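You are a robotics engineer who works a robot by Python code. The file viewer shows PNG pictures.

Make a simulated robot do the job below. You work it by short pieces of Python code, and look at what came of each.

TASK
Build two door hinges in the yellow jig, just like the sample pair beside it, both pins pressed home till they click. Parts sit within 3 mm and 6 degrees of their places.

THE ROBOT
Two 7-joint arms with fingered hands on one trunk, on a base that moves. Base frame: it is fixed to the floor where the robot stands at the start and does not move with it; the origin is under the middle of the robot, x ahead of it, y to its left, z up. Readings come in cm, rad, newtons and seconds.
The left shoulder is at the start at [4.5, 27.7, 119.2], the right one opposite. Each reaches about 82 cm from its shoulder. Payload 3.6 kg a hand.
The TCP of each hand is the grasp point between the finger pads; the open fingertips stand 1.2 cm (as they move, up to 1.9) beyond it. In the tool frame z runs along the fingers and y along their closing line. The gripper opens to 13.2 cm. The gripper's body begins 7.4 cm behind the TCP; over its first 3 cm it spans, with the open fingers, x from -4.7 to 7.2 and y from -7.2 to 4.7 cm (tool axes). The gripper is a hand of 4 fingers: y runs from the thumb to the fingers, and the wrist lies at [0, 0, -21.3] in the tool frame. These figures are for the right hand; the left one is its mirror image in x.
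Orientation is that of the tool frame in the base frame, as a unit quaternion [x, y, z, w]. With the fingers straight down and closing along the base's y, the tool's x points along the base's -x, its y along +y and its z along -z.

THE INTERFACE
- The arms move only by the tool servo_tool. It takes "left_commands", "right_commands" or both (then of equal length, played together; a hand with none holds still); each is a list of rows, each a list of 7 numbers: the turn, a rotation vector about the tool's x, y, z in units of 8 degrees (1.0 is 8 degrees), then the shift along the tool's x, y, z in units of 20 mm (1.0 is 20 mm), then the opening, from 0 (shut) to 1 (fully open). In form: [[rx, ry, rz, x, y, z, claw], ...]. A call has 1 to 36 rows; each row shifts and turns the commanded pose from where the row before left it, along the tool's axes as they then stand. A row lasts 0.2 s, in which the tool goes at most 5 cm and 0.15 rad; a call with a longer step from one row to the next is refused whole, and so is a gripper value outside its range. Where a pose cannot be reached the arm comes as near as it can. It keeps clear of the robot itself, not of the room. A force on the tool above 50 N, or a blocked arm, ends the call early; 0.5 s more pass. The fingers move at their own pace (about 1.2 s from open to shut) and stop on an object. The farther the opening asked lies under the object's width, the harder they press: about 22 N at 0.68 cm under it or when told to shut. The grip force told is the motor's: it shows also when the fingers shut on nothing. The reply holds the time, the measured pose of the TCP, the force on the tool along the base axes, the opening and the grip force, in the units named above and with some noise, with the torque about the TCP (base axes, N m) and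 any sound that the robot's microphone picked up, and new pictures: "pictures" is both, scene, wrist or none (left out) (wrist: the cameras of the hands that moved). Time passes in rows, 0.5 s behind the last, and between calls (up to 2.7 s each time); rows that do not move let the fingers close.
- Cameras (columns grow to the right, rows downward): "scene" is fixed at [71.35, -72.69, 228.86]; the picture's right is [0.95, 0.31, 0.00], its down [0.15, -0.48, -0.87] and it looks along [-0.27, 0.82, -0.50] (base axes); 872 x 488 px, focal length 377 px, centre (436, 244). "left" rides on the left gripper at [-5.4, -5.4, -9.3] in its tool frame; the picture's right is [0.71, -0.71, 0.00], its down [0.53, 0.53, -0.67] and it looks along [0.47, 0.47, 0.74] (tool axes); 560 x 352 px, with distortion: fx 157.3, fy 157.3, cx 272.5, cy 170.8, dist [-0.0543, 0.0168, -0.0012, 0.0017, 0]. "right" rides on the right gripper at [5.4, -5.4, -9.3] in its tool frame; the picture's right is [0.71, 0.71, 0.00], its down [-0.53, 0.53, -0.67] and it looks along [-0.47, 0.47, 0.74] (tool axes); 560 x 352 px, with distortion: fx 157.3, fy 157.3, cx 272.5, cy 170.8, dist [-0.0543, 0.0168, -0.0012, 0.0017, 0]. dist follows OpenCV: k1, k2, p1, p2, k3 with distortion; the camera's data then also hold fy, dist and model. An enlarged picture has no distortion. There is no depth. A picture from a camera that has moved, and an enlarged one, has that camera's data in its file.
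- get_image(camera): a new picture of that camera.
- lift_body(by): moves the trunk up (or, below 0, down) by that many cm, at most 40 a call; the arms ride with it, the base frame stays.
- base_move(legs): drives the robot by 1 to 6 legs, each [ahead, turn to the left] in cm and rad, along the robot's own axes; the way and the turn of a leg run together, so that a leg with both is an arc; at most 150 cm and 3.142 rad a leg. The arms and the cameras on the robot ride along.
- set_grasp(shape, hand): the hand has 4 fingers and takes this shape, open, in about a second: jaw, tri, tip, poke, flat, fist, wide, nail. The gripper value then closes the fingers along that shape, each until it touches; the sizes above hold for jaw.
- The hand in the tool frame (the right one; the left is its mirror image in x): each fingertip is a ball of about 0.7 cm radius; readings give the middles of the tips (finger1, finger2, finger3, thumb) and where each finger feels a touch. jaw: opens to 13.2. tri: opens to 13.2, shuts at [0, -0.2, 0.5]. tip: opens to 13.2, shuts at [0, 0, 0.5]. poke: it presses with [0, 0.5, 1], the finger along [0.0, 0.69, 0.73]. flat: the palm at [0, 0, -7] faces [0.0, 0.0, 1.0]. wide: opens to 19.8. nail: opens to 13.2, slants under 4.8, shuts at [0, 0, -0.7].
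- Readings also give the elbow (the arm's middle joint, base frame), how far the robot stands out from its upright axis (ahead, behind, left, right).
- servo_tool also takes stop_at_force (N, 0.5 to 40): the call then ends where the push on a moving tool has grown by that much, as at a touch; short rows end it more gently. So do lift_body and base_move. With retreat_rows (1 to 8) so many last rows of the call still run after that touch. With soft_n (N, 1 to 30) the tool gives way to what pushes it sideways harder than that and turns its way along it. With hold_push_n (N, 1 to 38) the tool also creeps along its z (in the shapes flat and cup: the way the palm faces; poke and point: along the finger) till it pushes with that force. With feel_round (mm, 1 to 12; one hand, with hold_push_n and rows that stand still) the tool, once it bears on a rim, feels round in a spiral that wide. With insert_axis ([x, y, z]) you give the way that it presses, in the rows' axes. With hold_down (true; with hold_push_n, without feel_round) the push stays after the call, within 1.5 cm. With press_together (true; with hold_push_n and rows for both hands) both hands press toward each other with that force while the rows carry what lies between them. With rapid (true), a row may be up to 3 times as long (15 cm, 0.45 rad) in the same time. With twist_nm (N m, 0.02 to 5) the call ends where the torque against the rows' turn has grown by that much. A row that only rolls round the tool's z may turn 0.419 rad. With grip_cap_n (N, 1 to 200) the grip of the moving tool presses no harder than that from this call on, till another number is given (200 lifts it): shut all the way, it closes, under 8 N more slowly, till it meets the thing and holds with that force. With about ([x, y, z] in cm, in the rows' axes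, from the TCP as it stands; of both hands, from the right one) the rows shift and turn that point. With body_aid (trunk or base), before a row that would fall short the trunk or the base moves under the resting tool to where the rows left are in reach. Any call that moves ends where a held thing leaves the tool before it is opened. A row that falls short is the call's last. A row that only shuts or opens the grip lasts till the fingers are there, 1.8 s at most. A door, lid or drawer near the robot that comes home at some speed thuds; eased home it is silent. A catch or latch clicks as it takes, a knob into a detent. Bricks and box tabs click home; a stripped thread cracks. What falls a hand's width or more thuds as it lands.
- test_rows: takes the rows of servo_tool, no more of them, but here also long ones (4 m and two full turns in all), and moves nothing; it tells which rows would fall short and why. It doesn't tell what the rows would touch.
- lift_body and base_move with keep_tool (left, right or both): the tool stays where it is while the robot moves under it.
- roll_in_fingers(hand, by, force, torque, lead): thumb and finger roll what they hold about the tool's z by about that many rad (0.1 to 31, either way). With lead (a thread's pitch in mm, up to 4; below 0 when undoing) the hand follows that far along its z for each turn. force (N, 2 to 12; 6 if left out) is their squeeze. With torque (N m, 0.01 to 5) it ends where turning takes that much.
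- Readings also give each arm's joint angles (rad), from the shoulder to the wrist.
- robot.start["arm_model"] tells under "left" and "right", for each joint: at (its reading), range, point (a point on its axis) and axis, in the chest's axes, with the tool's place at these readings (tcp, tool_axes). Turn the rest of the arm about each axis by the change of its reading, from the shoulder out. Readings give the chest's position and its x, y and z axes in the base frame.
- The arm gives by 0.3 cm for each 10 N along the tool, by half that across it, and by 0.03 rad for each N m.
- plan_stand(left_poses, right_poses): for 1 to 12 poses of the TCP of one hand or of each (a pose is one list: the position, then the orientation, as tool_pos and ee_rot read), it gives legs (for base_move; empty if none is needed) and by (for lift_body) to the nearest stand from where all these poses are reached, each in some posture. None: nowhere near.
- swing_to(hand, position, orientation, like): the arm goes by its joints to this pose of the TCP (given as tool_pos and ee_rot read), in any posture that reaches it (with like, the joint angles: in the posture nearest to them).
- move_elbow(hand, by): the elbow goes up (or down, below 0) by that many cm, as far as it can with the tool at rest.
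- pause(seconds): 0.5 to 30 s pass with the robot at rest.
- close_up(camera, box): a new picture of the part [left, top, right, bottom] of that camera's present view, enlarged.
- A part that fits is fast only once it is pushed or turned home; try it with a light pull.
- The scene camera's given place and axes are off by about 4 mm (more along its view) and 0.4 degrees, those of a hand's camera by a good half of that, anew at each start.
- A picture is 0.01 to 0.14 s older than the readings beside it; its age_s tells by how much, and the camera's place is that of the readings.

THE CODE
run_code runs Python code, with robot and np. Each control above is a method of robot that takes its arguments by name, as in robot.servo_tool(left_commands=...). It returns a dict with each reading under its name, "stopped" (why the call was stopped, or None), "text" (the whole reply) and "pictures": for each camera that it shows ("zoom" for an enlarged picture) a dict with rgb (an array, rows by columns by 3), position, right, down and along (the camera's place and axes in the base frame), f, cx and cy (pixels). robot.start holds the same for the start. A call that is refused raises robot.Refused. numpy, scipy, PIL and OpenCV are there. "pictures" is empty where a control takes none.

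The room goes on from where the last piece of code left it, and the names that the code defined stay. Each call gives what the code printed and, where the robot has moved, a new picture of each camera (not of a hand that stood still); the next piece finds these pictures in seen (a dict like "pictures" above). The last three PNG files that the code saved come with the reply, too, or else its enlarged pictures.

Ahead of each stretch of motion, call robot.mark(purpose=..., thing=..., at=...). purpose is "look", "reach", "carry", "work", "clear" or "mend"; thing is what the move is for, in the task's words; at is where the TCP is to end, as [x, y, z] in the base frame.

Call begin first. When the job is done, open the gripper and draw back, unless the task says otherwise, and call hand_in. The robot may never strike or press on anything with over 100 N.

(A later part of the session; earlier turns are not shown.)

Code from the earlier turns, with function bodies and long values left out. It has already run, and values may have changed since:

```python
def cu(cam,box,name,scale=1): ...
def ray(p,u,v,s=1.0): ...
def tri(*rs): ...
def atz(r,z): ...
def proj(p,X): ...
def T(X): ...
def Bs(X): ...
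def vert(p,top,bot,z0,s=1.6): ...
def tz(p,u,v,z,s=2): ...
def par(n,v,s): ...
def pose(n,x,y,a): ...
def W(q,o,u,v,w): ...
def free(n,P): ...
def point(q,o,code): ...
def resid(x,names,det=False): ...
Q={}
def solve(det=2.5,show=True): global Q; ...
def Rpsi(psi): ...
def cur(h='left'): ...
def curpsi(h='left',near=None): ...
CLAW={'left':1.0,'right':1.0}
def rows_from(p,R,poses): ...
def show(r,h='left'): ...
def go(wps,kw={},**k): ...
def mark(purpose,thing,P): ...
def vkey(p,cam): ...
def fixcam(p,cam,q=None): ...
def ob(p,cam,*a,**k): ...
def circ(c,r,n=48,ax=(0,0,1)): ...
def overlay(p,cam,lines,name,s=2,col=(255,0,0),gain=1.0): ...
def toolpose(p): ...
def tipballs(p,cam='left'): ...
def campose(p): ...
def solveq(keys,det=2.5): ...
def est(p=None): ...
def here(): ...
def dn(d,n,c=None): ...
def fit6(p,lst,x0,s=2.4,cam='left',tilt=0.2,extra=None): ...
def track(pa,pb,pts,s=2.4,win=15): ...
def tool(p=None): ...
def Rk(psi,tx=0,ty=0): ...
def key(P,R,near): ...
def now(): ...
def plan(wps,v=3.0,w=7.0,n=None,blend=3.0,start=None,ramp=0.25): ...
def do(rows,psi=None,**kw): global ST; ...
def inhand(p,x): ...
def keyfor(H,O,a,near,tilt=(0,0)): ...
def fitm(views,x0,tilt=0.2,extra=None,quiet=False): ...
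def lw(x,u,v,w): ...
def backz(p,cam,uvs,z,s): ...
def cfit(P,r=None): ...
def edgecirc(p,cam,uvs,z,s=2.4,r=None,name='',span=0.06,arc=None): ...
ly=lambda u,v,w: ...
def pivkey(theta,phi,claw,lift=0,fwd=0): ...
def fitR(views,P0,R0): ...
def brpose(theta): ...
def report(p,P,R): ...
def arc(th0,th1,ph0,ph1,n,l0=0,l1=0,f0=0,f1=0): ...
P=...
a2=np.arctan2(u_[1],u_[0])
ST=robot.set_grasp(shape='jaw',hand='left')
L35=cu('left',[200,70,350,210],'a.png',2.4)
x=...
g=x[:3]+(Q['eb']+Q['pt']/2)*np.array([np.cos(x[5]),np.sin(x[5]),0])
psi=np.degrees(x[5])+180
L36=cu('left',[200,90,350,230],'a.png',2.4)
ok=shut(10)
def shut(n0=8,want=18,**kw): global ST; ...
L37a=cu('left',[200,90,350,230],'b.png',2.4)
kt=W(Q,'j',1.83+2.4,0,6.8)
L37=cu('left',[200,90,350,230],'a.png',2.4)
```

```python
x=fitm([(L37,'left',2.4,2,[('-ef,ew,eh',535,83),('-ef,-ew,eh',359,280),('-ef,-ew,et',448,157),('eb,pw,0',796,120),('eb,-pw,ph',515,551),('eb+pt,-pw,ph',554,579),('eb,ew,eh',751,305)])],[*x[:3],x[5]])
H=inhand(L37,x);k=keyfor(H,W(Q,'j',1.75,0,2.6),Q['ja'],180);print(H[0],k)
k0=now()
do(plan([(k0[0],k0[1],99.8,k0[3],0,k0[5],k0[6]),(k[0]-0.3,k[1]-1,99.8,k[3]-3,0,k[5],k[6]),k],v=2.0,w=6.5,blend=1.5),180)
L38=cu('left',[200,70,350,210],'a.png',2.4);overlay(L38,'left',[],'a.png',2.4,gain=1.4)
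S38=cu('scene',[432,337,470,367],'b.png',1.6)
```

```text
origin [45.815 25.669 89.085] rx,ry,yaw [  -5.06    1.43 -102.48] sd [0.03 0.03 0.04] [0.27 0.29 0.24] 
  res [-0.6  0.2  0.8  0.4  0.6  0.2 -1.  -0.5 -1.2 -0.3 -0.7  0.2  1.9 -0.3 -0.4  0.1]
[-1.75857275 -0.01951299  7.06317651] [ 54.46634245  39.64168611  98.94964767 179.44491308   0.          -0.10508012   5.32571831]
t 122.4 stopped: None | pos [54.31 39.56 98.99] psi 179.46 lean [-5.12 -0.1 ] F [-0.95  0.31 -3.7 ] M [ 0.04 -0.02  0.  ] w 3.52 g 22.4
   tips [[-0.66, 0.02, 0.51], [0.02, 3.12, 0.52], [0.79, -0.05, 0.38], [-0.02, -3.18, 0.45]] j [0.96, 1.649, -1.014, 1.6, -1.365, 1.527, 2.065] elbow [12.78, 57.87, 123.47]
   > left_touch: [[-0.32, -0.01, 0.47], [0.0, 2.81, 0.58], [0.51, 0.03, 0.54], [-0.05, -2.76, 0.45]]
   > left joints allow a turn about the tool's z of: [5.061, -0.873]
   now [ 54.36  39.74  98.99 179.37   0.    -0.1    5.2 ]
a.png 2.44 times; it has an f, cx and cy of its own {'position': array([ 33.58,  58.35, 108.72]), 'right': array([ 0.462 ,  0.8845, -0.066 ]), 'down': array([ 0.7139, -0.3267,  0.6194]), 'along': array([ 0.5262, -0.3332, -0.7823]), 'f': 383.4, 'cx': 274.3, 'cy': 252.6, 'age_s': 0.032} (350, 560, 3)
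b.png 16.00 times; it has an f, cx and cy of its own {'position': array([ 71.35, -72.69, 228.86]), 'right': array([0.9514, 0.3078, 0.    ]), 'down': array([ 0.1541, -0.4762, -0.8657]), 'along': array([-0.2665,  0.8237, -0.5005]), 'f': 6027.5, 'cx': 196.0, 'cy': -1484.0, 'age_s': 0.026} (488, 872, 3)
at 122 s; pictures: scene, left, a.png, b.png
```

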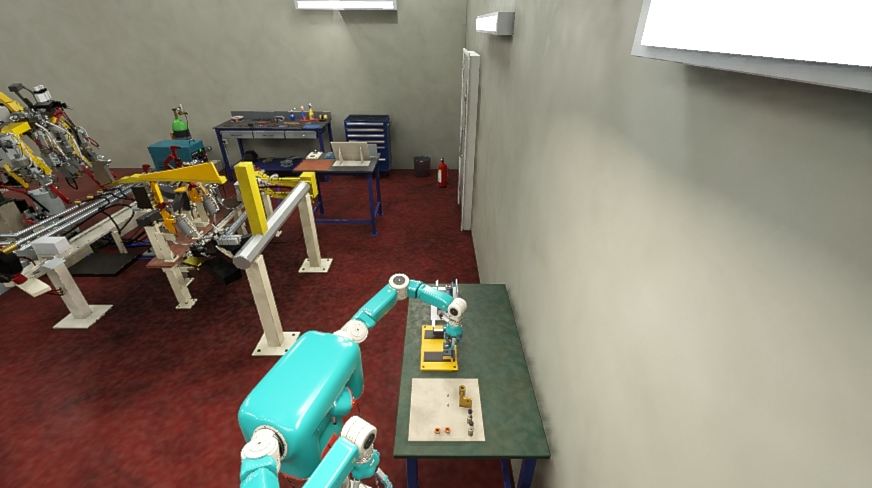

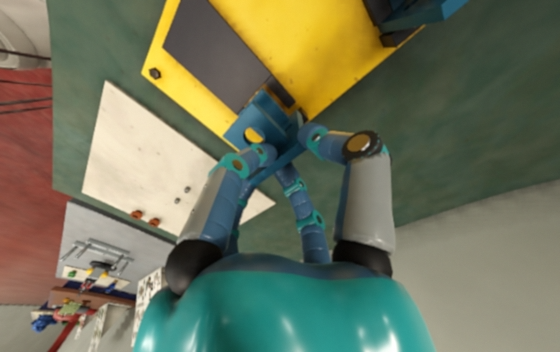

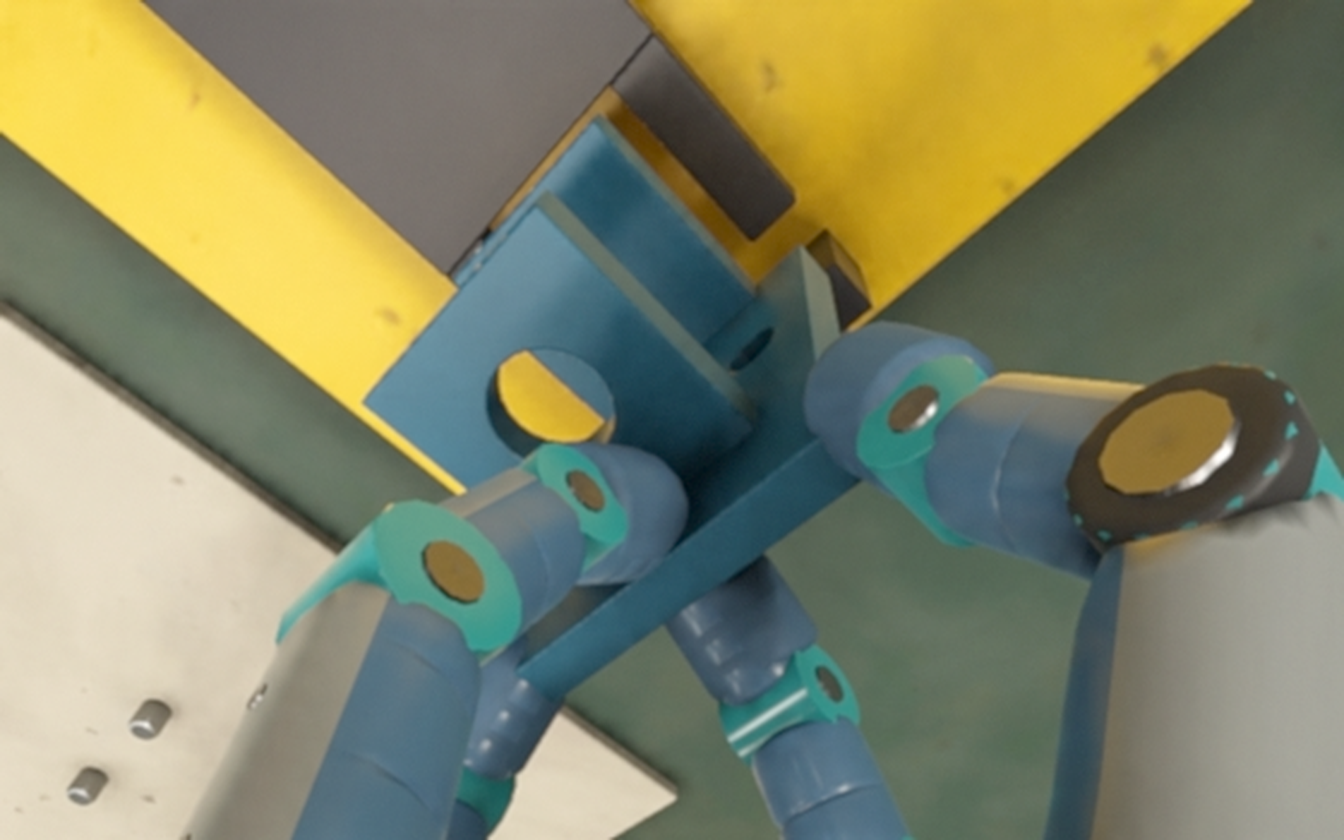

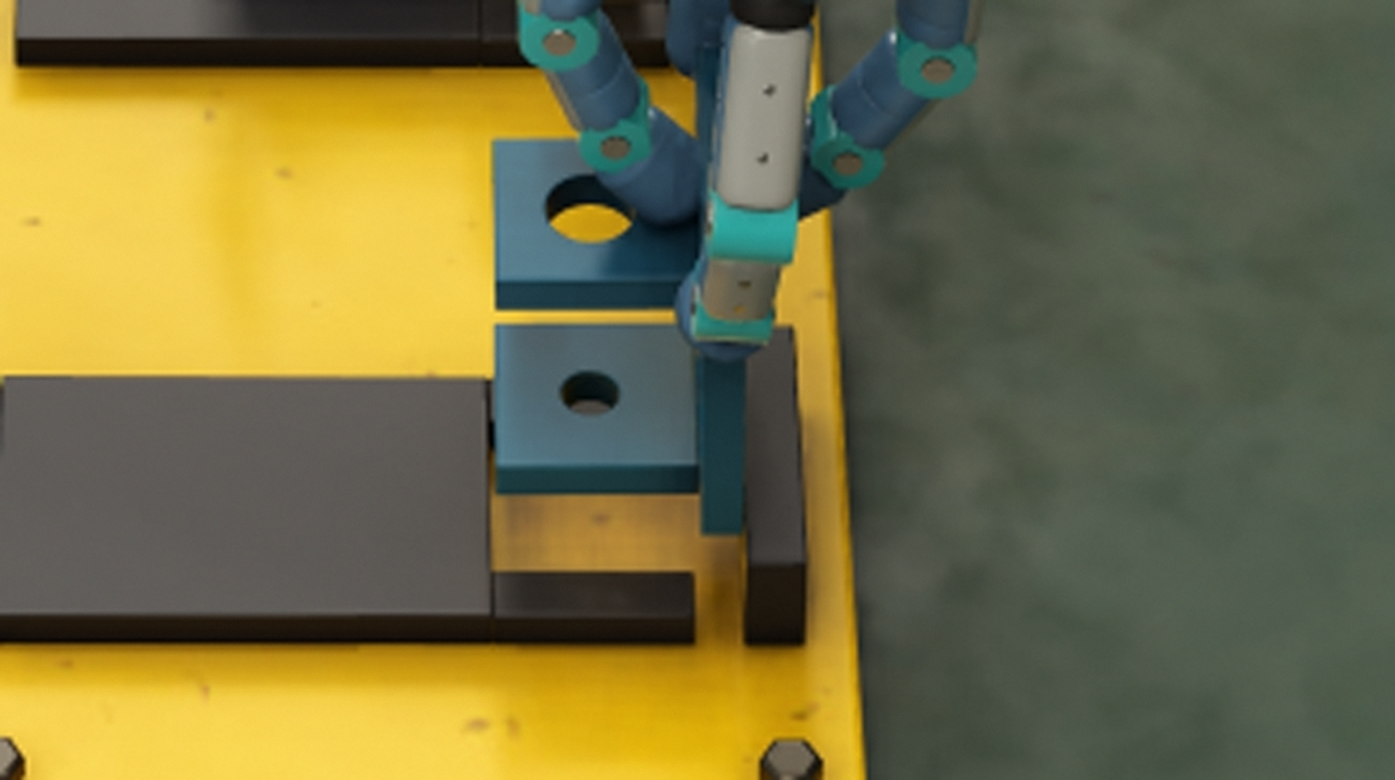

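```python
ob(L38,'left',2.4,'j',[('0,railin,padh',610,85),('0,padw,padh',652,35),('raill,railin,padh',751,241),('raill,padw,padh',796,202),('0,-padw,padh',448,276),('stopx,stopw,0',827,229),('stopx+stopt,stopw,stoph',873,307)])
ob(S38,'scene',1.6,'j',[('0,padw,padh',485,378),('0,-padw,padh',492,616),('raill,-padw,padh',695,617),('raill,-padw,0',694,643),('raill,-railin,padh',693,573),('stopx,-stopw,0',746,644),('stopx+stopt,-stopw,0',804,644),('stopx+stopt,-stopw,stoph',806,564),('stopx,-stopw,stoph',748,564),('stopx+stopt,stopw,stoph',793,327)])
ob(L38,'left',2.4,None,[('k1',143,730),('k2',80,795)],3)
solveq(['z','j','rail','stop','sp'])
vl=(L38,'left',2.4,2,[('-ef,ew,eh',537,205),('-ef,-ew,eh',362,405),('0,0,eh',551,406),('eb,pw,0',802,246),('eb,-pw,ph',516,672),('-ef,ew,0',601,114),('eb+pt,-pw,ph',556,700),('-ef,-ew,et',452,281)])
vs=(S38,'scene',1.6,2,[('-ef,ew,eh',492,140),('-ef,-ew,eh',497,281),('-ef,-ew,eh-et',497,309),('-ef,ew,et',494,324),('-ef,-ew,et',498,465),('-ef,-ew,0',498,493),('0,0,et',590,392),('eb,-pw,0',702,534),('eb+pt,-pw,0',742,534)])
x=fitm([vl,vs],[*W(Q,'j',1.83,0,2.6),0]);print(W(Q,'j',1.83,0,0),np.degrees(Q['ja']))
H=inhand(L38,x)
k1=keyfor(H,W(Q,'j',1.81,0,2.3),Q['ja'],180);k2=keyfor(H,W(Q,'j',1.83,0,1.0),Q['ja'],180);print(k1,k2)
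do(plan([k1],n=2)+plan([k2],n=4,start=k1,ramp=0.1),180,stop_at_force=4)
L39=cu('left',[225,75,325,155],'a.png',2.4);overlay(L39,'left',[],'a.png',2.4,gain=1.4)
S39=cu('scene',[432,337,470,367],'b.png',1.6)
```

```text
left b2 eb,ew,eh [2.1 2.2]
   left b2 eb,pw,ph [-2.2 -1.3]
   left j 0,sp-railin,padh [-1.8  2.3]
railin=1.851 raill=3.760 stopx=4.737 stopt=1.078 stoph=2.087 stopw=2.953 sp=15.002 zt=88.726 zj=89.471 jx=50.299 jy=39.688 ja=-0.008
origin [52.134 39.702 92.114] rx,ry,yaw [ 0.21 -0.9  -0.4 ] sd [0.01 0.02 0.01] [0.22 0.16 0.18] 
  res [-0.1  0.6  1.6 -1.3 -0.   0.6 -1.4 -0.8 -0.6 -0.1 -0.9  0.  -0.7  0.5  2.   0.5  0.7 -0.1 -0.2 -0.3 -0.1 -0.1  0.1 -0.1 -0.2  0.4 -0.2  0.3 -0.7  0.6 -0.1 -0.8  0.1 -1.   0.  -0.1]
[52.12847269 39.67219881 89.47125558] -0.4818938591906122
[ 54.43897615  39.72815194  98.60797021 179.28722401   0.          -0.29820487   6.09756152] [ 54.45897544  39.72798373  97.30797021 179.28722401   0.          -0.29820487   6.09756152]
t 124.1 stopped: None | pos [54.51 39.57 97.29] psi 179.49 lean [-5.98 -0.42] F [-0.13  0.25 -3.9 ] M [-0.02 -0.05 -0.03] w 3.52 g 22.3
   tips [[-0.66, 0.02, 0.51], [0.02, 3.12, 0.52], [0.79, -0.05, 0.38], [-0.02, -3.18, 0.45]] j [0.963, 1.627, -1.059, 1.578, -1.361, 1.494, 2.053] elbow [13.28, 57.77, 122.98]
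   > left_touch: [[-0.29, 0.01, 0.51], [-0.01, 2.74, 0.49], [0.57, 0.01, 0.48], [0.01, -2.8, 0.56]]
   > left joints allow a turn about the tool's z of: [5.061, -0.873]
   now [ 54.63  39.53  97.31 179.35   0.    -0.51   5.9 ]
a.png 4.27 times; it has an f, cx and cy of its own {'position': array([ 34.  ,  58.34, 107.06]), 'right': array([ 0.4614,  0.8835, -0.0798]), 'down': array([ 0.7196, -0.3202,  0.6161]), 'along': array([ 0.5188, -0.3417, -0.7837]), 'f': 671.0, 'cx': 269.7, 'cy': 417.4, 'age_s': 0.033} (350, 560, 3)
b.png 16.00 times; it has an f, cx and cy of its own {'position': array([ 71.35, -72.69, 228.86]), 'right': array([0.9514, 0.3078, 0.    ]), 'down': array([ 0.1541, -0.4762, -0.8657]), 'along': array([-0.2665,  0.8237, -0.5005]), 'f': 6027.5, 'cx': 196.0, 'cy': -1484.0, 'age_s': 0.026} (488, 872, 3)
at 124 s; pictures: scene, left, a.png, b.png
```

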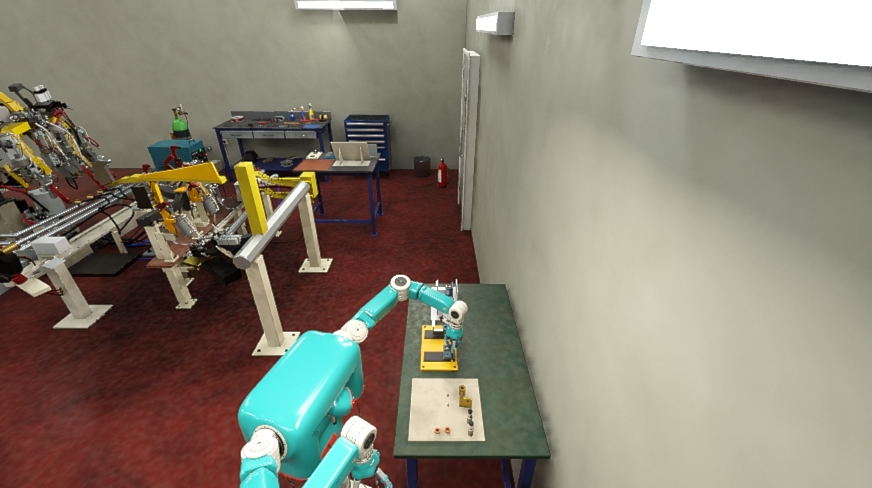

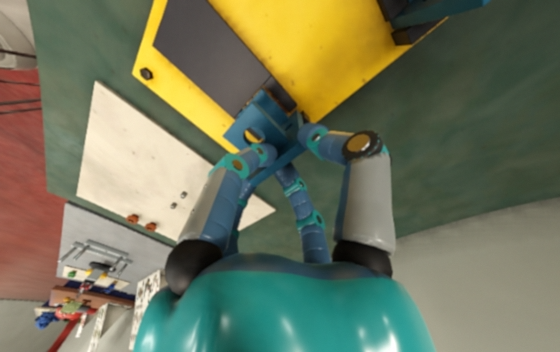

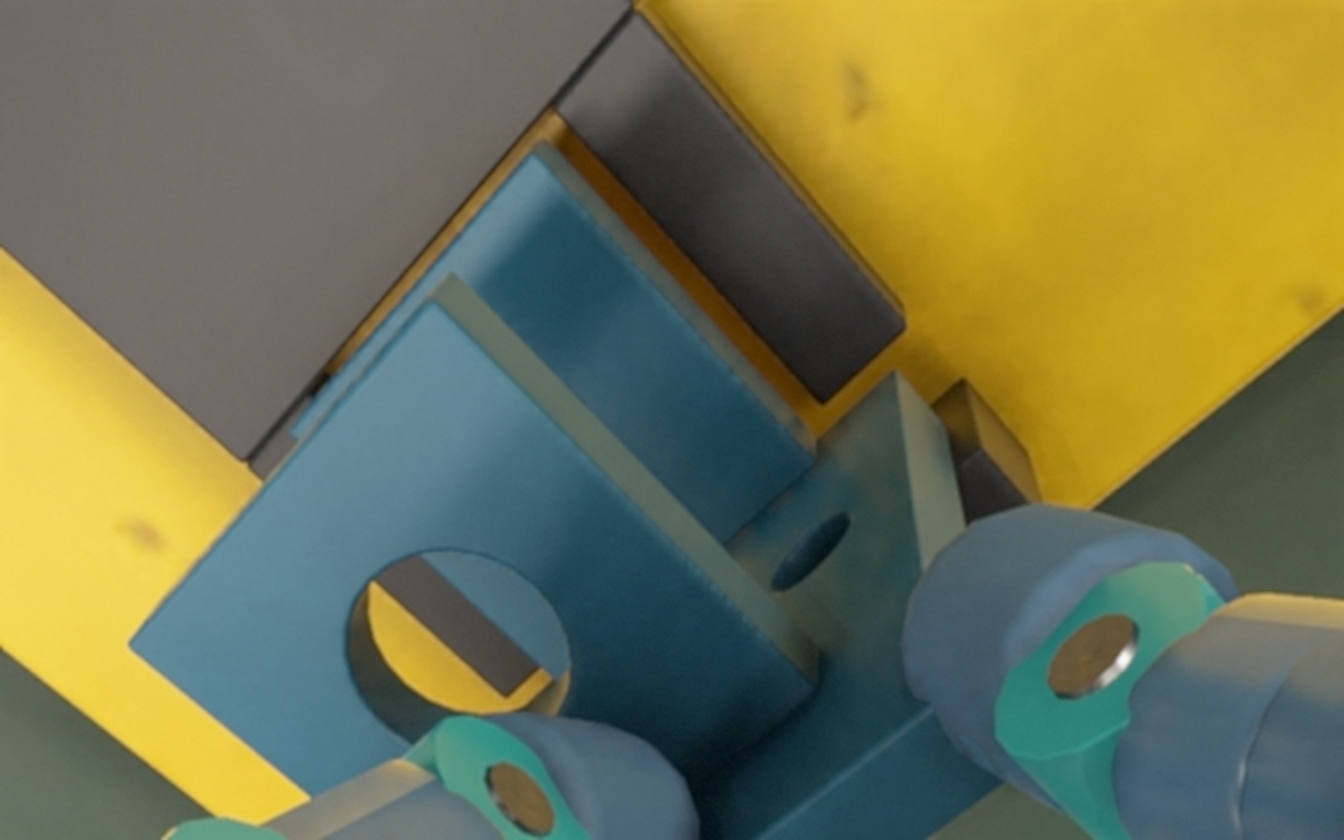

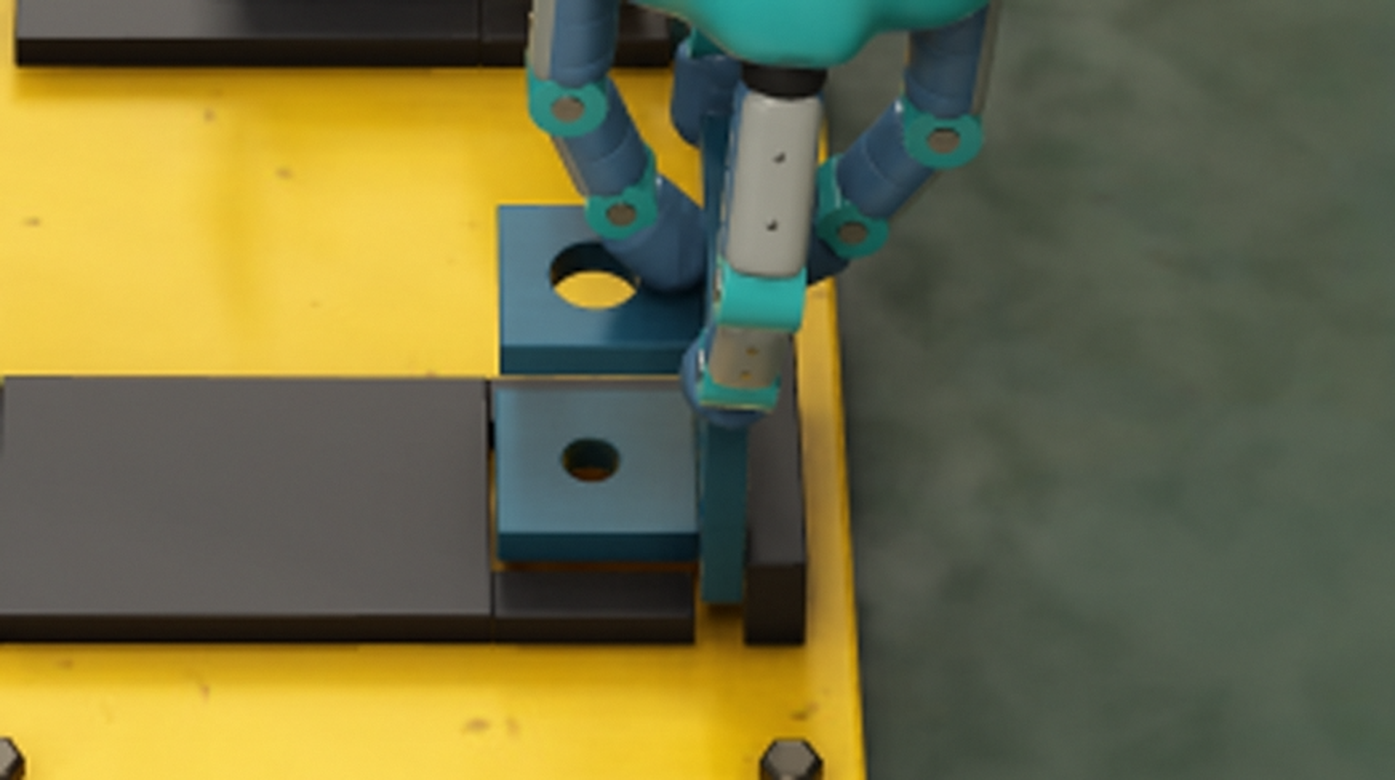

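```python
ob(L39,'left',2.4,'j',[('0,railin,padh',553,108),('raill,railin,padh',822,404),('raill,padw,padh',907,327),('0,-padw,padh',246,462),('stopx,stopw,0',965,377),('raill,-padw,padh',507,699)],2.5)
solveq(['z','j'])
vl=(L39,'left',2.4,2,[('-ef,ew,eh',433,298),('-ef,-ew,eh',128,645),('0,0,eh',458,652),('eb,pw,0',895,369),('-ef,-ew,et',291,434),('-ef,ew,0',545,138)])
vs=(S39,'scene',1.6,2,[('-ef,ew,eh',497,205),('-ef,-ew,eh',501,346),('-ef,-ew,eh-et',501,374),('-ef,-ew,et',498,533),('-ef,-ew,0',498,561),('0,0,et',591,459),('eb,-pw,0',702,602),('eb+pt,-pw,0',742,602)])
x=fitm([vl,vs],[*W(Q,'j',1.83,0,1),0]);print(W(Q,'j',1.83,0,0))
H=inhand(L39,x);k3=keyfor(H,W(Q,'j',1.83,0,0.88),Q['ja'],180);k4=keyfor(H,W(Q,'j',1.83,0,-0.25),Q['ja'],180);print(now(),k3)
do(plan([k3],n=2)+plan([k4],n=7,start=k3,ramp=0.05),180,stop_at_force=5)
L40=cu('left',[225,75,325,155],'a.png',2.4);overlay(L40,'left',[],'a.png',2.4,gain=1.4)
S40=cu('scene',[432,337,470,367],'b.png',1.6)
```

```text
left b2 eb,ew,eh [2.1 2.2]
   left b2 eb,pw,ph [-2.2 -1.3]
   left j 0,sp-railin,padh [-1.8  2.4]
zt=88.723 zj=89.473 jx=50.308 jy=39.688 ja=-0.008
origin [52.173 39.564 90.495] rx,ry,yaw [-0.27 -0.34 -0.54] sd [0.01 0.01 0.01] [0.15 0.12 0.15] 
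  res [ 0.1  0.2  1.1 -0.6 -0.4  0.5 -0.2  0.1  0.1 -0.3 -0.6  0.5  0.1  0.7 -0.4  0.2 -0.6  0.5  0.3 -0.5  0.1 -0.7 -0.8  0.7 -0.2 -0.9 -0.1 -0.9 -0.  -0. ]
[52.1383352  39.67256544 89.47335431]
[ 54.63332716  39.5254881   97.31221441 179.34590313   0.          -0.51224817   5.90315042] [ 54.63832329  39.60490776  97.15531968 179.42593218   0.          -0.2536705    6.23875292]
t 125.8 stopped: stopped in row 6 (left hand): the force on the tool changed by as much as was asked; the commanded pose now lies on the row's line, as far along as the tool got | pos [54.7  39.39 96.92] psi 179.35 lean [-6.36  0.11] F [ 0.68 -1.48 -0.5 ] M [ 0.1  -0.03  0.  ] w 3.52 g 22.3
   tips [[-0.66, 0.02, 0.51], [0.02, 3.12, 0.52], [0.8, -0.1, 0.48], [-0.02, -3.18, 0.45]] j [0.963, 1.614, -1.065, 1.569, -1.372, 1.504, 2.056] elbow [13.85, 57.68, 122.98]
   > left_touch: [[-0.25, 0.01, 0.54], [-0.01, 2.79, 0.5], [0.54, 0.02, 0.44], [0.02, -2.77, 0.46]]
   > left joints allow a turn about the tool's z of: [5.061, -0.873]
   > stopped in row 6 (left hand): the force on the tool changed by as much as was asked; the commanded pose now lies on the row's line, as far along as the tool got
   now [ 54.66  39.61  97.14 179.47   0.     0.08   6.35]
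a.png 4.27 times; it has an f, cx and cy of its own {'position': array([ 34.1 ,  58.34, 106.98]), 'right': array([ 0.4592,  0.8849, -0.0779]), 'down': array([ 0.7267, -0.3236,  0.6059]), 'along': array([ 0.511 , -0.3348, -0.7918]), 'f': 671.0, 'cx': 269.7, 'cy': 417.4, 'age_s': 0.043} (350, 560, 3)
b.png 16.00 times; it has an f, cx and cy of its own {'position': array([ 71.35, -72.69, 228.86]), 'right': array([0.9514, 0.3078, 0.    ]), 'down': array([ 0.1541, -0.4762, -0.8657]), 'along': array([-0.2665,  0.8237, -0.5005]), 'f': 6027.5, 'cx': 196.0, 'cy': -1484.0, 'age_s': 0.037} (488, 872, 3)
at 126 s; pictures: scene, a.png, b.png
```

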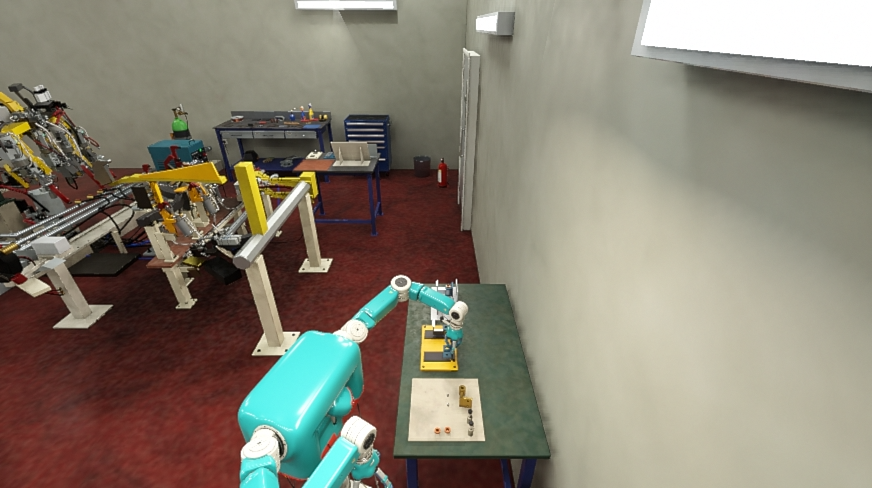

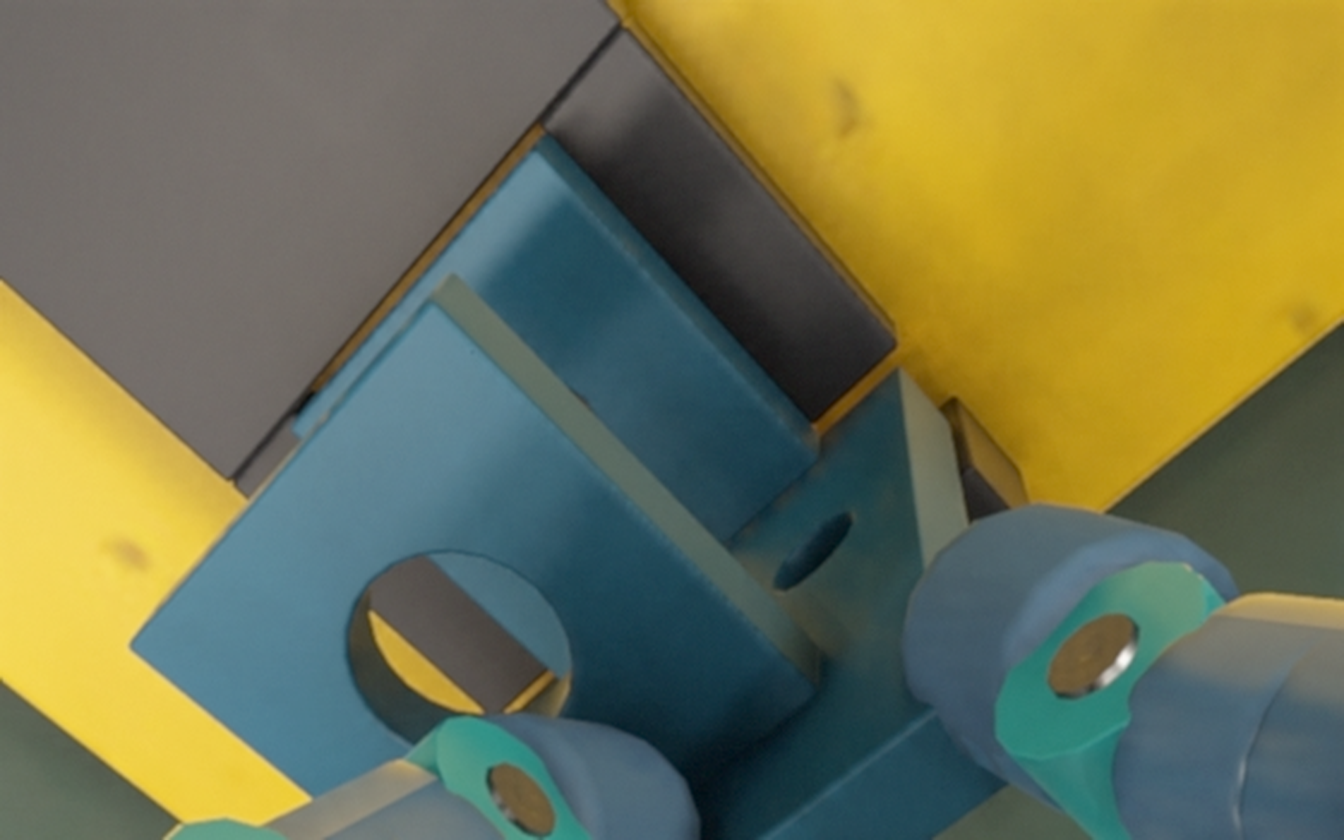

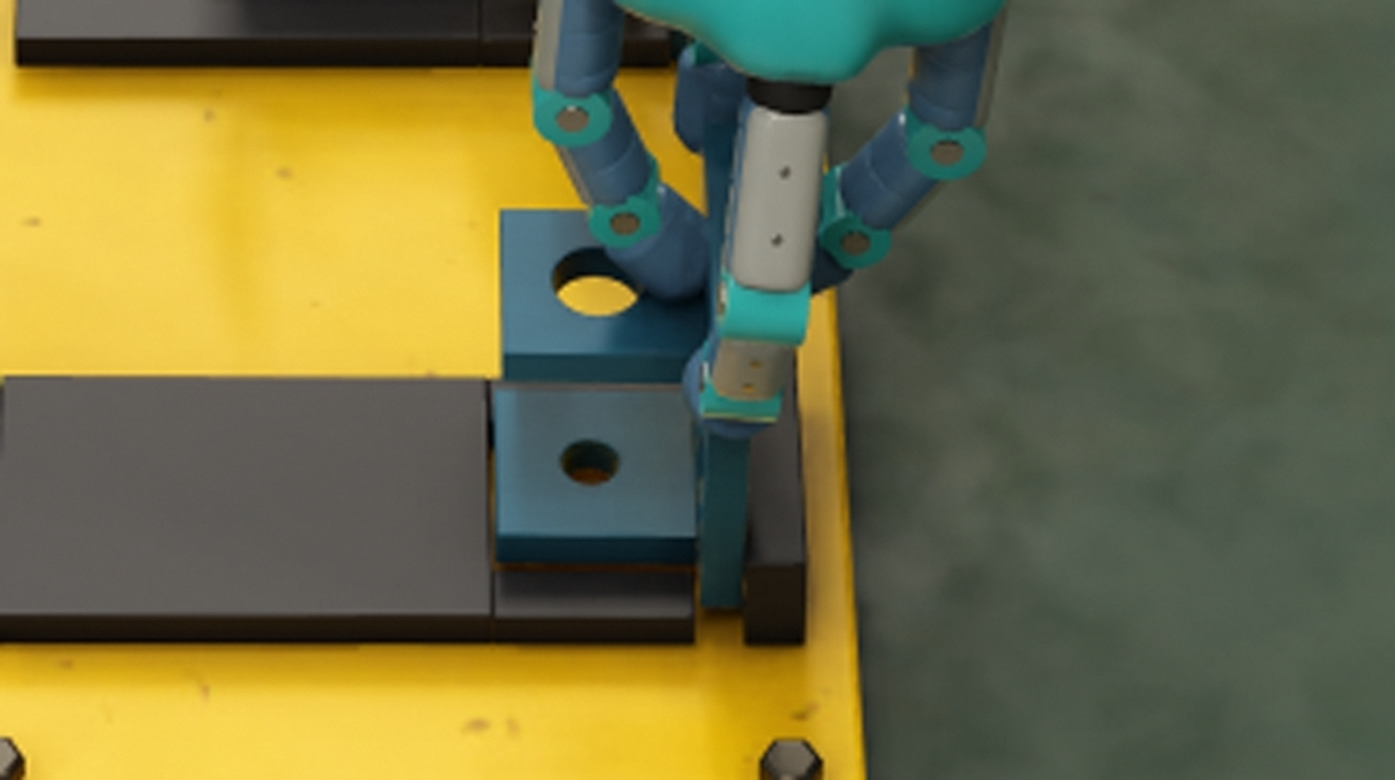

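```python
print('rail corner',backz(L40,'left',[(540,125),(815,424)],Q['zj']+0.78,2.4),'ear bottom',backz(L40,'left',[(547,133),(818,433)],Q['zj']+0.78,2.4))
k0=now();k1=k0.copy();k1[1]-=0.11;k1[2]+=0.02;k2=k1.copy();k2[2]-=1.1
do(plan([k1],n=2)+plan([k2],n=7,start=k1,ramp=0.05),180,stop_at_force=5)
L41=cu('left',[225,75,325,155],'a.png',2.4);overlay(L41,'left',[],'a.png',2.4,gain=1.4)
S41=cu('scene',[432,337,470,367],'b.png',1.6)
```

```text
rail corner [[50.3878274  41.51783499 90.25335431]
 [54.15720865 41.52053055 90.25335431]] ear bottom [[50.47759429 41.51554031 90.25335431]
 [54.24527604 41.48237789 90.25335431]]
t 127.5 stopped: stopped in row 6 (left hand): the force on the tool changed by as much as was asked; the commanded pose now lies on the row's line, as far along as the tool got | pos [54.6  39.54 97.01] psi 179.35 lean [-6.36  0.11] F [ 0.67 -0.22 -0.2 ] M [ 0.11 -0.06  0.01] w 3.52 g 22.5
   tips [[-0.66, 0.02, 0.51], [0.02, 3.12, 0.52], [0.8, -0.1, 0.48], [-0.02, -3.18, 0.45]] j [0.963, 1.614, -1.063, 1.571, -1.374, 1.504, 2.058] elbow [13.85, 57.68, 122.98]
   > left_touch: [[-0.3, 0.02, 0.47], [0.01, 2.78, 0.45], [0.47, 0.07, 0.49], [-0.03, -2.85, 0.46]]
   > left joints allow a turn about the tool's z of: [5.061, -0.873]
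   > stopped in row 6 (left hand): the force on the tool changed by as much as was asked; the commanded pose now lies on the row's line, as far along as the tool got
   now [ 54.57  39.61  97.07 179.36   0.     0.21   6.45]
a.png 4.27 times; it has an f, cx and cy of its own {'position': array([ 34.04,  58.31, 106.93]), 'right': array([ 0.4609,  0.884 , -0.0778]), 'down': array([ 0.7273, -0.3261,  0.6038]), 'along': array([ 0.5085, -0.3348, -0.7933]), 'f': 671.0, 'cx': 269.7, 'cy': 417.4, 'age_s': 0.044} (350, 560, 3)
b.png 16.00 times; it has an f, cx and cy of its own {'position': array([ 71.35, -72.69, 228.86]), 'right': array([0.9514, 0.3078, 0.    ]), 'down': array([ 0.1541, -0.4762, -0.8657]), 'along': array([-0.2665,  0.8237, -0.5005]), 'f': 6027.5, 'cx': 196.0, 'cy': -1484.0, 'age_s': 0.037} (488, 872, 3)
at 127 s; pictures: scene, a.png, b.png
```

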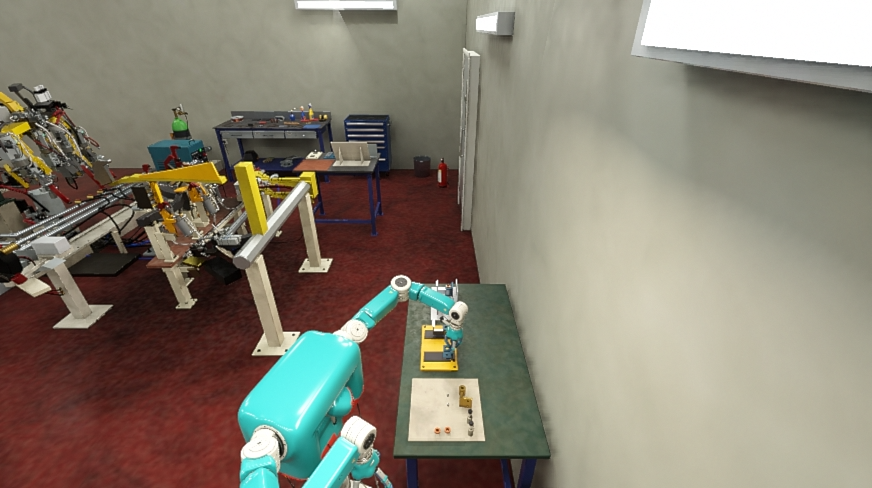

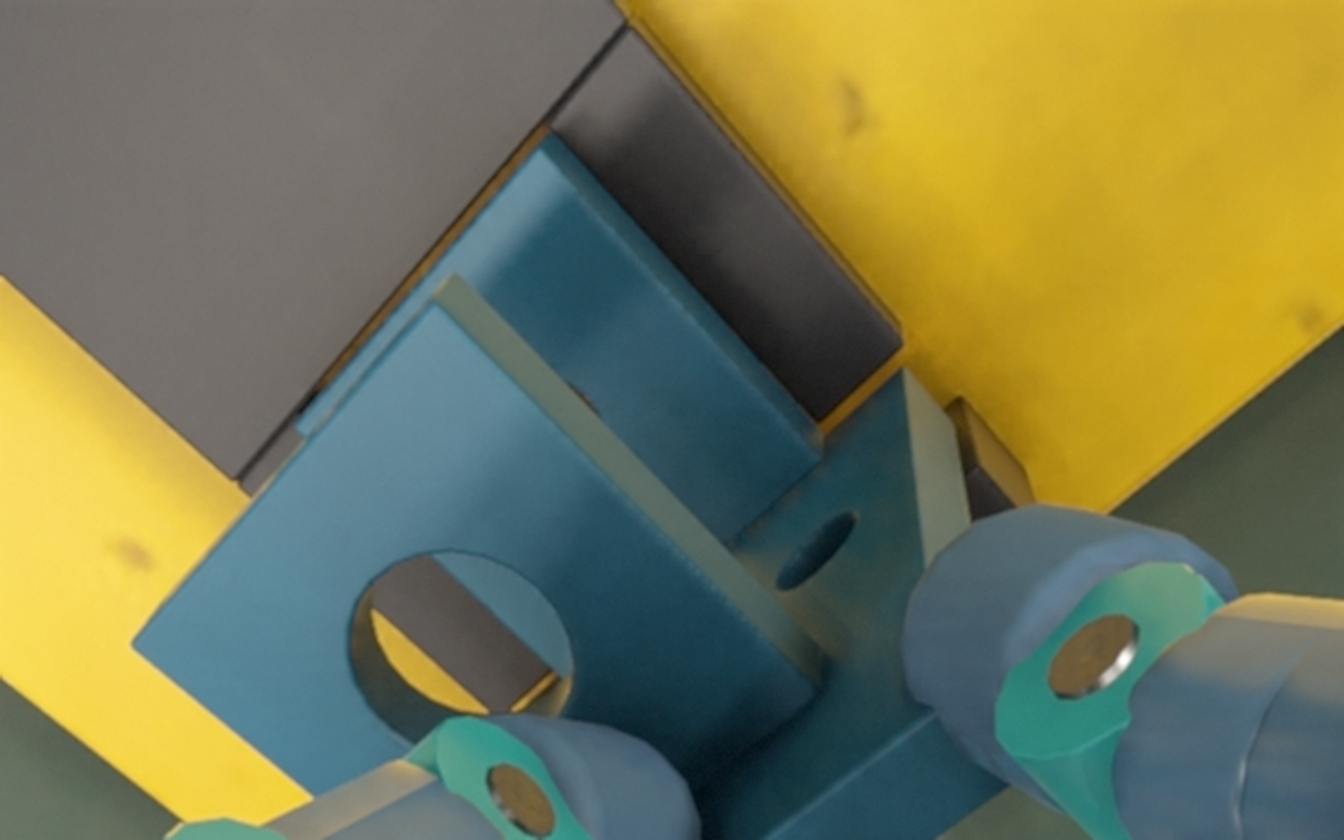

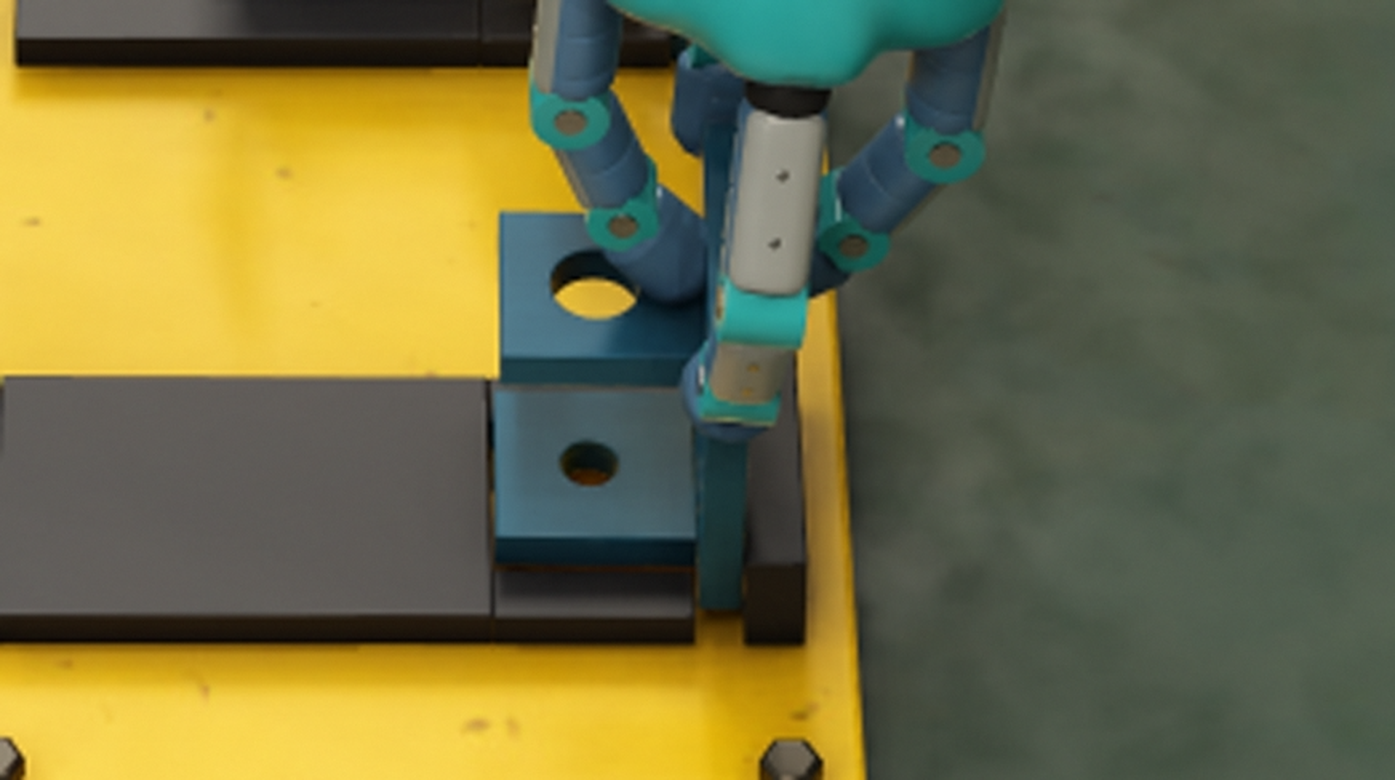

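```python
mark('mend','hinge bracket (second)',W(Q,'j',4.3,0,6.8))
k0=now();k1=k0.copy();k1[2]+=0.2;k1[1]-=0.07;k1[5]-=0.2
do(plan([k1],n=2),180)
L42=cu('left',[225,75,325,155],'a.png',2.4);overlay(L42,'left',[],'a.png',2.4,gain=1.4)
S42=cu('scene',[432,337,470,367],'b.png',1.6)
```

```text
t 129.1 stopped: None | pos [54.5  39.45 97.19] psi 179.37 lean [-6.3  -0.25] F [ 0.79  0.48 -4.3 ] M [ 0.08  0.02 -0.02] w 3.5 g 21.8
   tips [[-0.66, 0.02, 0.51], [0.02, 3.12, 0.52], [0.8, -0.1, 0.48], [-0.02, -3.18, 0.45]] j [0.963, 1.618, -1.061, 1.574, -1.367, 1.504, 2.056] elbow [13.22, 57.75, 122.65]
   > left_touch: [[-0.26, -0.05, 0.59], [0.02, 2.78, 0.55], [0.5, -0.01, 0.57], [-0.02, -2.81, 0.41]]
   > left joints allow a turn about the tool's z of: [5.061, -0.873]
   now [ 54.55  39.44  97.21 179.34   0.    -0.24   6.38]
a.png 4.27 times; it has an f, cx and cy of its own {'position': array([ 34.04,  58.22, 107.02]), 'right': array([ 0.461 ,  0.8835, -0.0824]), 'down': array([ 0.7253, -0.3217,  0.6086]), 'along': array([ 0.5113, -0.3403, -0.7892]), 'f': 671.0, 'cx': 269.7, 'cy': 417.4, 'age_s': 0.027} (350, 560, 3)
b.png 16.00 times; it has an f, cx and cy of its own {'position': array([ 71.35, -72.69, 228.86]), 'right': array([0.9514, 0.3078, 0.    ]), 'down': array([ 0.1541, -0.4762, -0.8657]), 'along': array([-0.2665,  0.8237, -0.5005]), 'f': 6027.5, 'cx': 196.0, 'cy': -1484.0, 'age_s': 0.021} (488, 872, 3)
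at 129 s; pictures: scene, a.png, b.png
```

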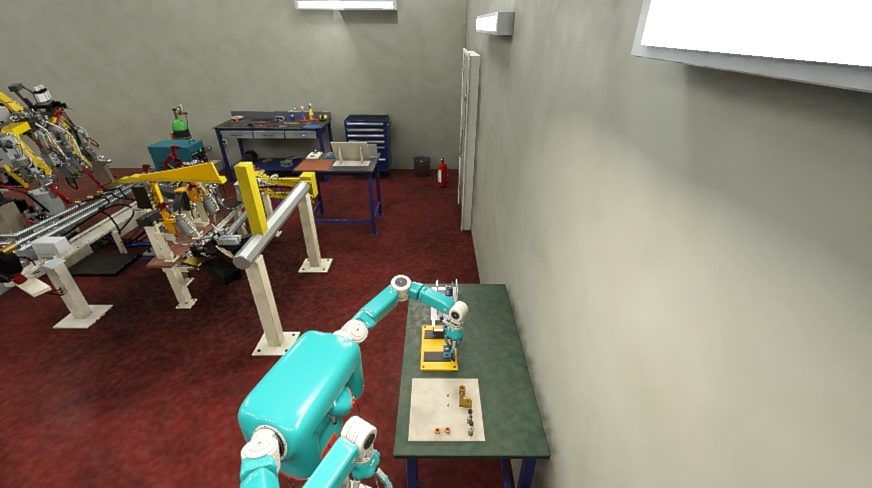

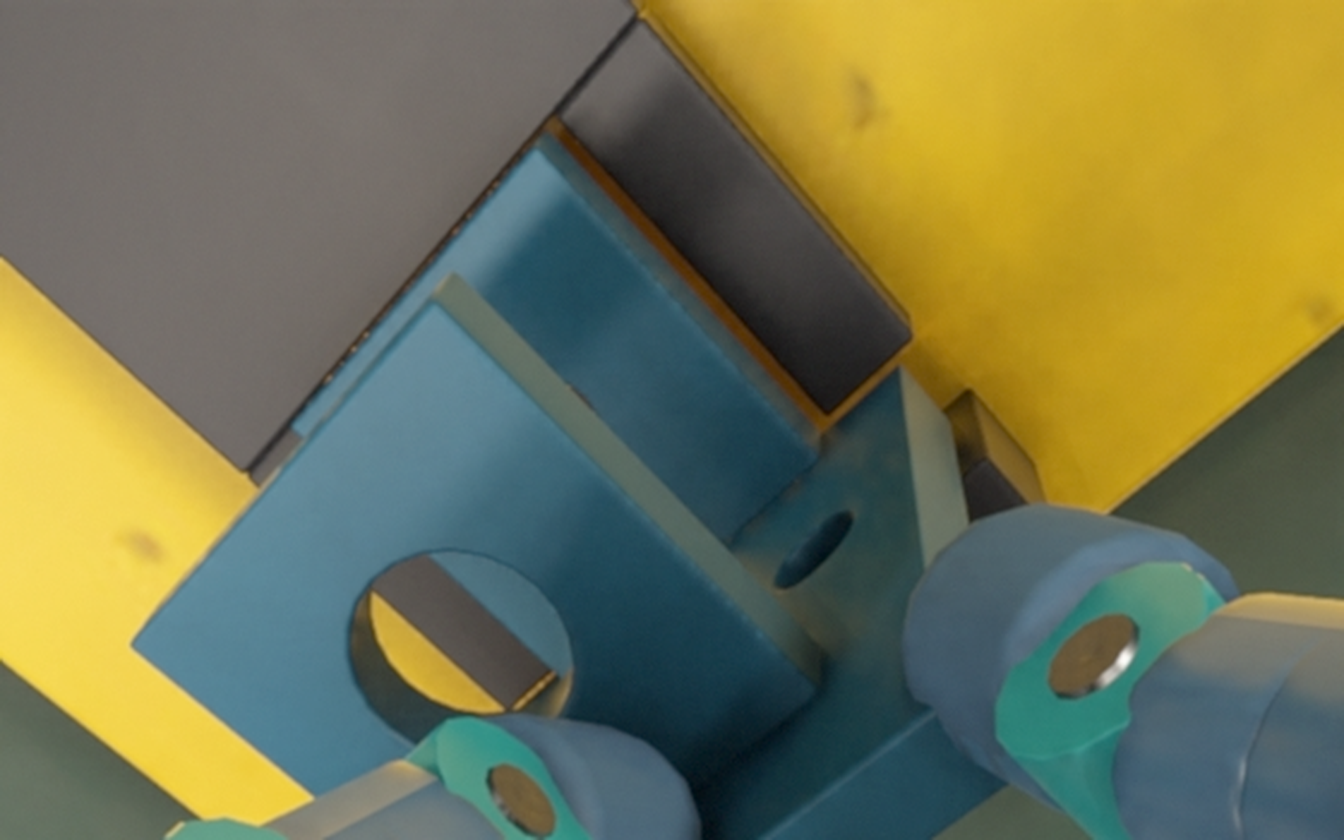

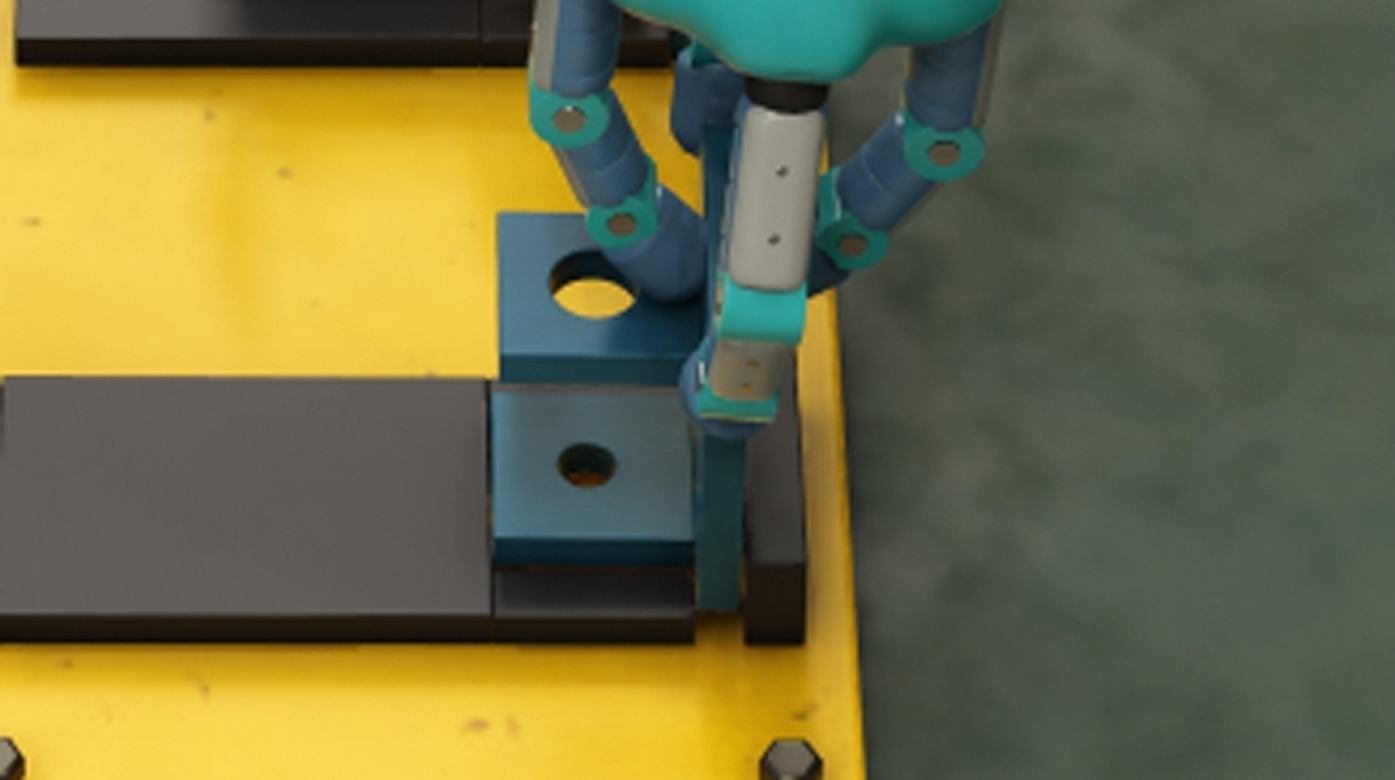

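```python
mark('carry','hinge bracket (second)',W(Q,'j',4.3,0,6.8))
k0=now();k1=k0.copy();k1[0]+=0.04;k1[1]+=0.01;k1[2]-=0.03;k2=k1.copy();k2[2]-=1.2
do(plan([k1],n=1)+plan([k2],n=7,start=k1,ramp=0.05),180,stop_at_force=5)
L43=cu('left',[225,75,325,155],'a.png',2.4);overlay(L43,'left',[],'a.png',2.4,gain=1.4)
S43=cu('scene',[432,337,470,367],'b.png',1.6)
```

```text
t 131.4 stopped: stopped in row 8 (left hand): the force on the tool changed by as much as was asked; the commanded pose now lies on the row's line, as far along as the tool got | pos [54.64 39.47 96.36] psi 179.38 lean [-6.43 -0.34] F [-0.2   1.01 -3.  ] M [ 0.03 -0.03 -0.01] w 3.5 g 22.3
   tips [[-0.66, 0.02, 0.51], [0.02, 3.12, 0.52], [0.8, -0.1, 0.48], [-0.02, -3.18, 0.45]] j [0.948, 1.611, -1.065, 1.571, -1.372, 1.485, 2.053] elbow [13.25, 57.62, 122.57]
   > left_touch: [[-0.26, -0.02, 0.5], [-0.03, 2.88, 0.55], [0.51, 0.02, 0.46], [0.04, -2.77, 0.51]]
   > left joints allow a turn about the tool's z of: [5.061, -0.873]
   > stopped in row 8 (left hand): the force on the tool changed by as much as was asked; the commanded pose now lies on the row's line, as far along as the tool got
   now [ 54.6   39.63  96.32 179.34   0.    -0.21   6.31]
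a.png 4.27 times; it has an f, cx and cy of its own {'position': array([ 34.02,  58.4 , 106.13]), 'right': array([ 0.4611,  0.8836, -0.0812]), 'down': array([ 0.7247, -0.3222,  0.6091]), 'along': array([ 0.5121, -0.3398, -0.7889]), 'f': 671.0, 'cx': 269.7, 'cy': 417.4, 'age_s': 0.028} (350, 560, 3)
b.png 16.00 times; it has an f, cx and cy of its own {'position': array([ 71.35, -72.69, 228.86]), 'right': array([0.9514, 0.3078, 0.    ]), 'down': array([ 0.1541, -0.4762, -0.8657]), 'along': array([-0.2665,  0.8237, -0.5005]), 'f': 6027.5, 'cx': 196.0, 'cy': -1484.0, 'age_s': 0.021} (488, 872, 3)
at 131 s; pictures: scene, left, a.png, b.png
```

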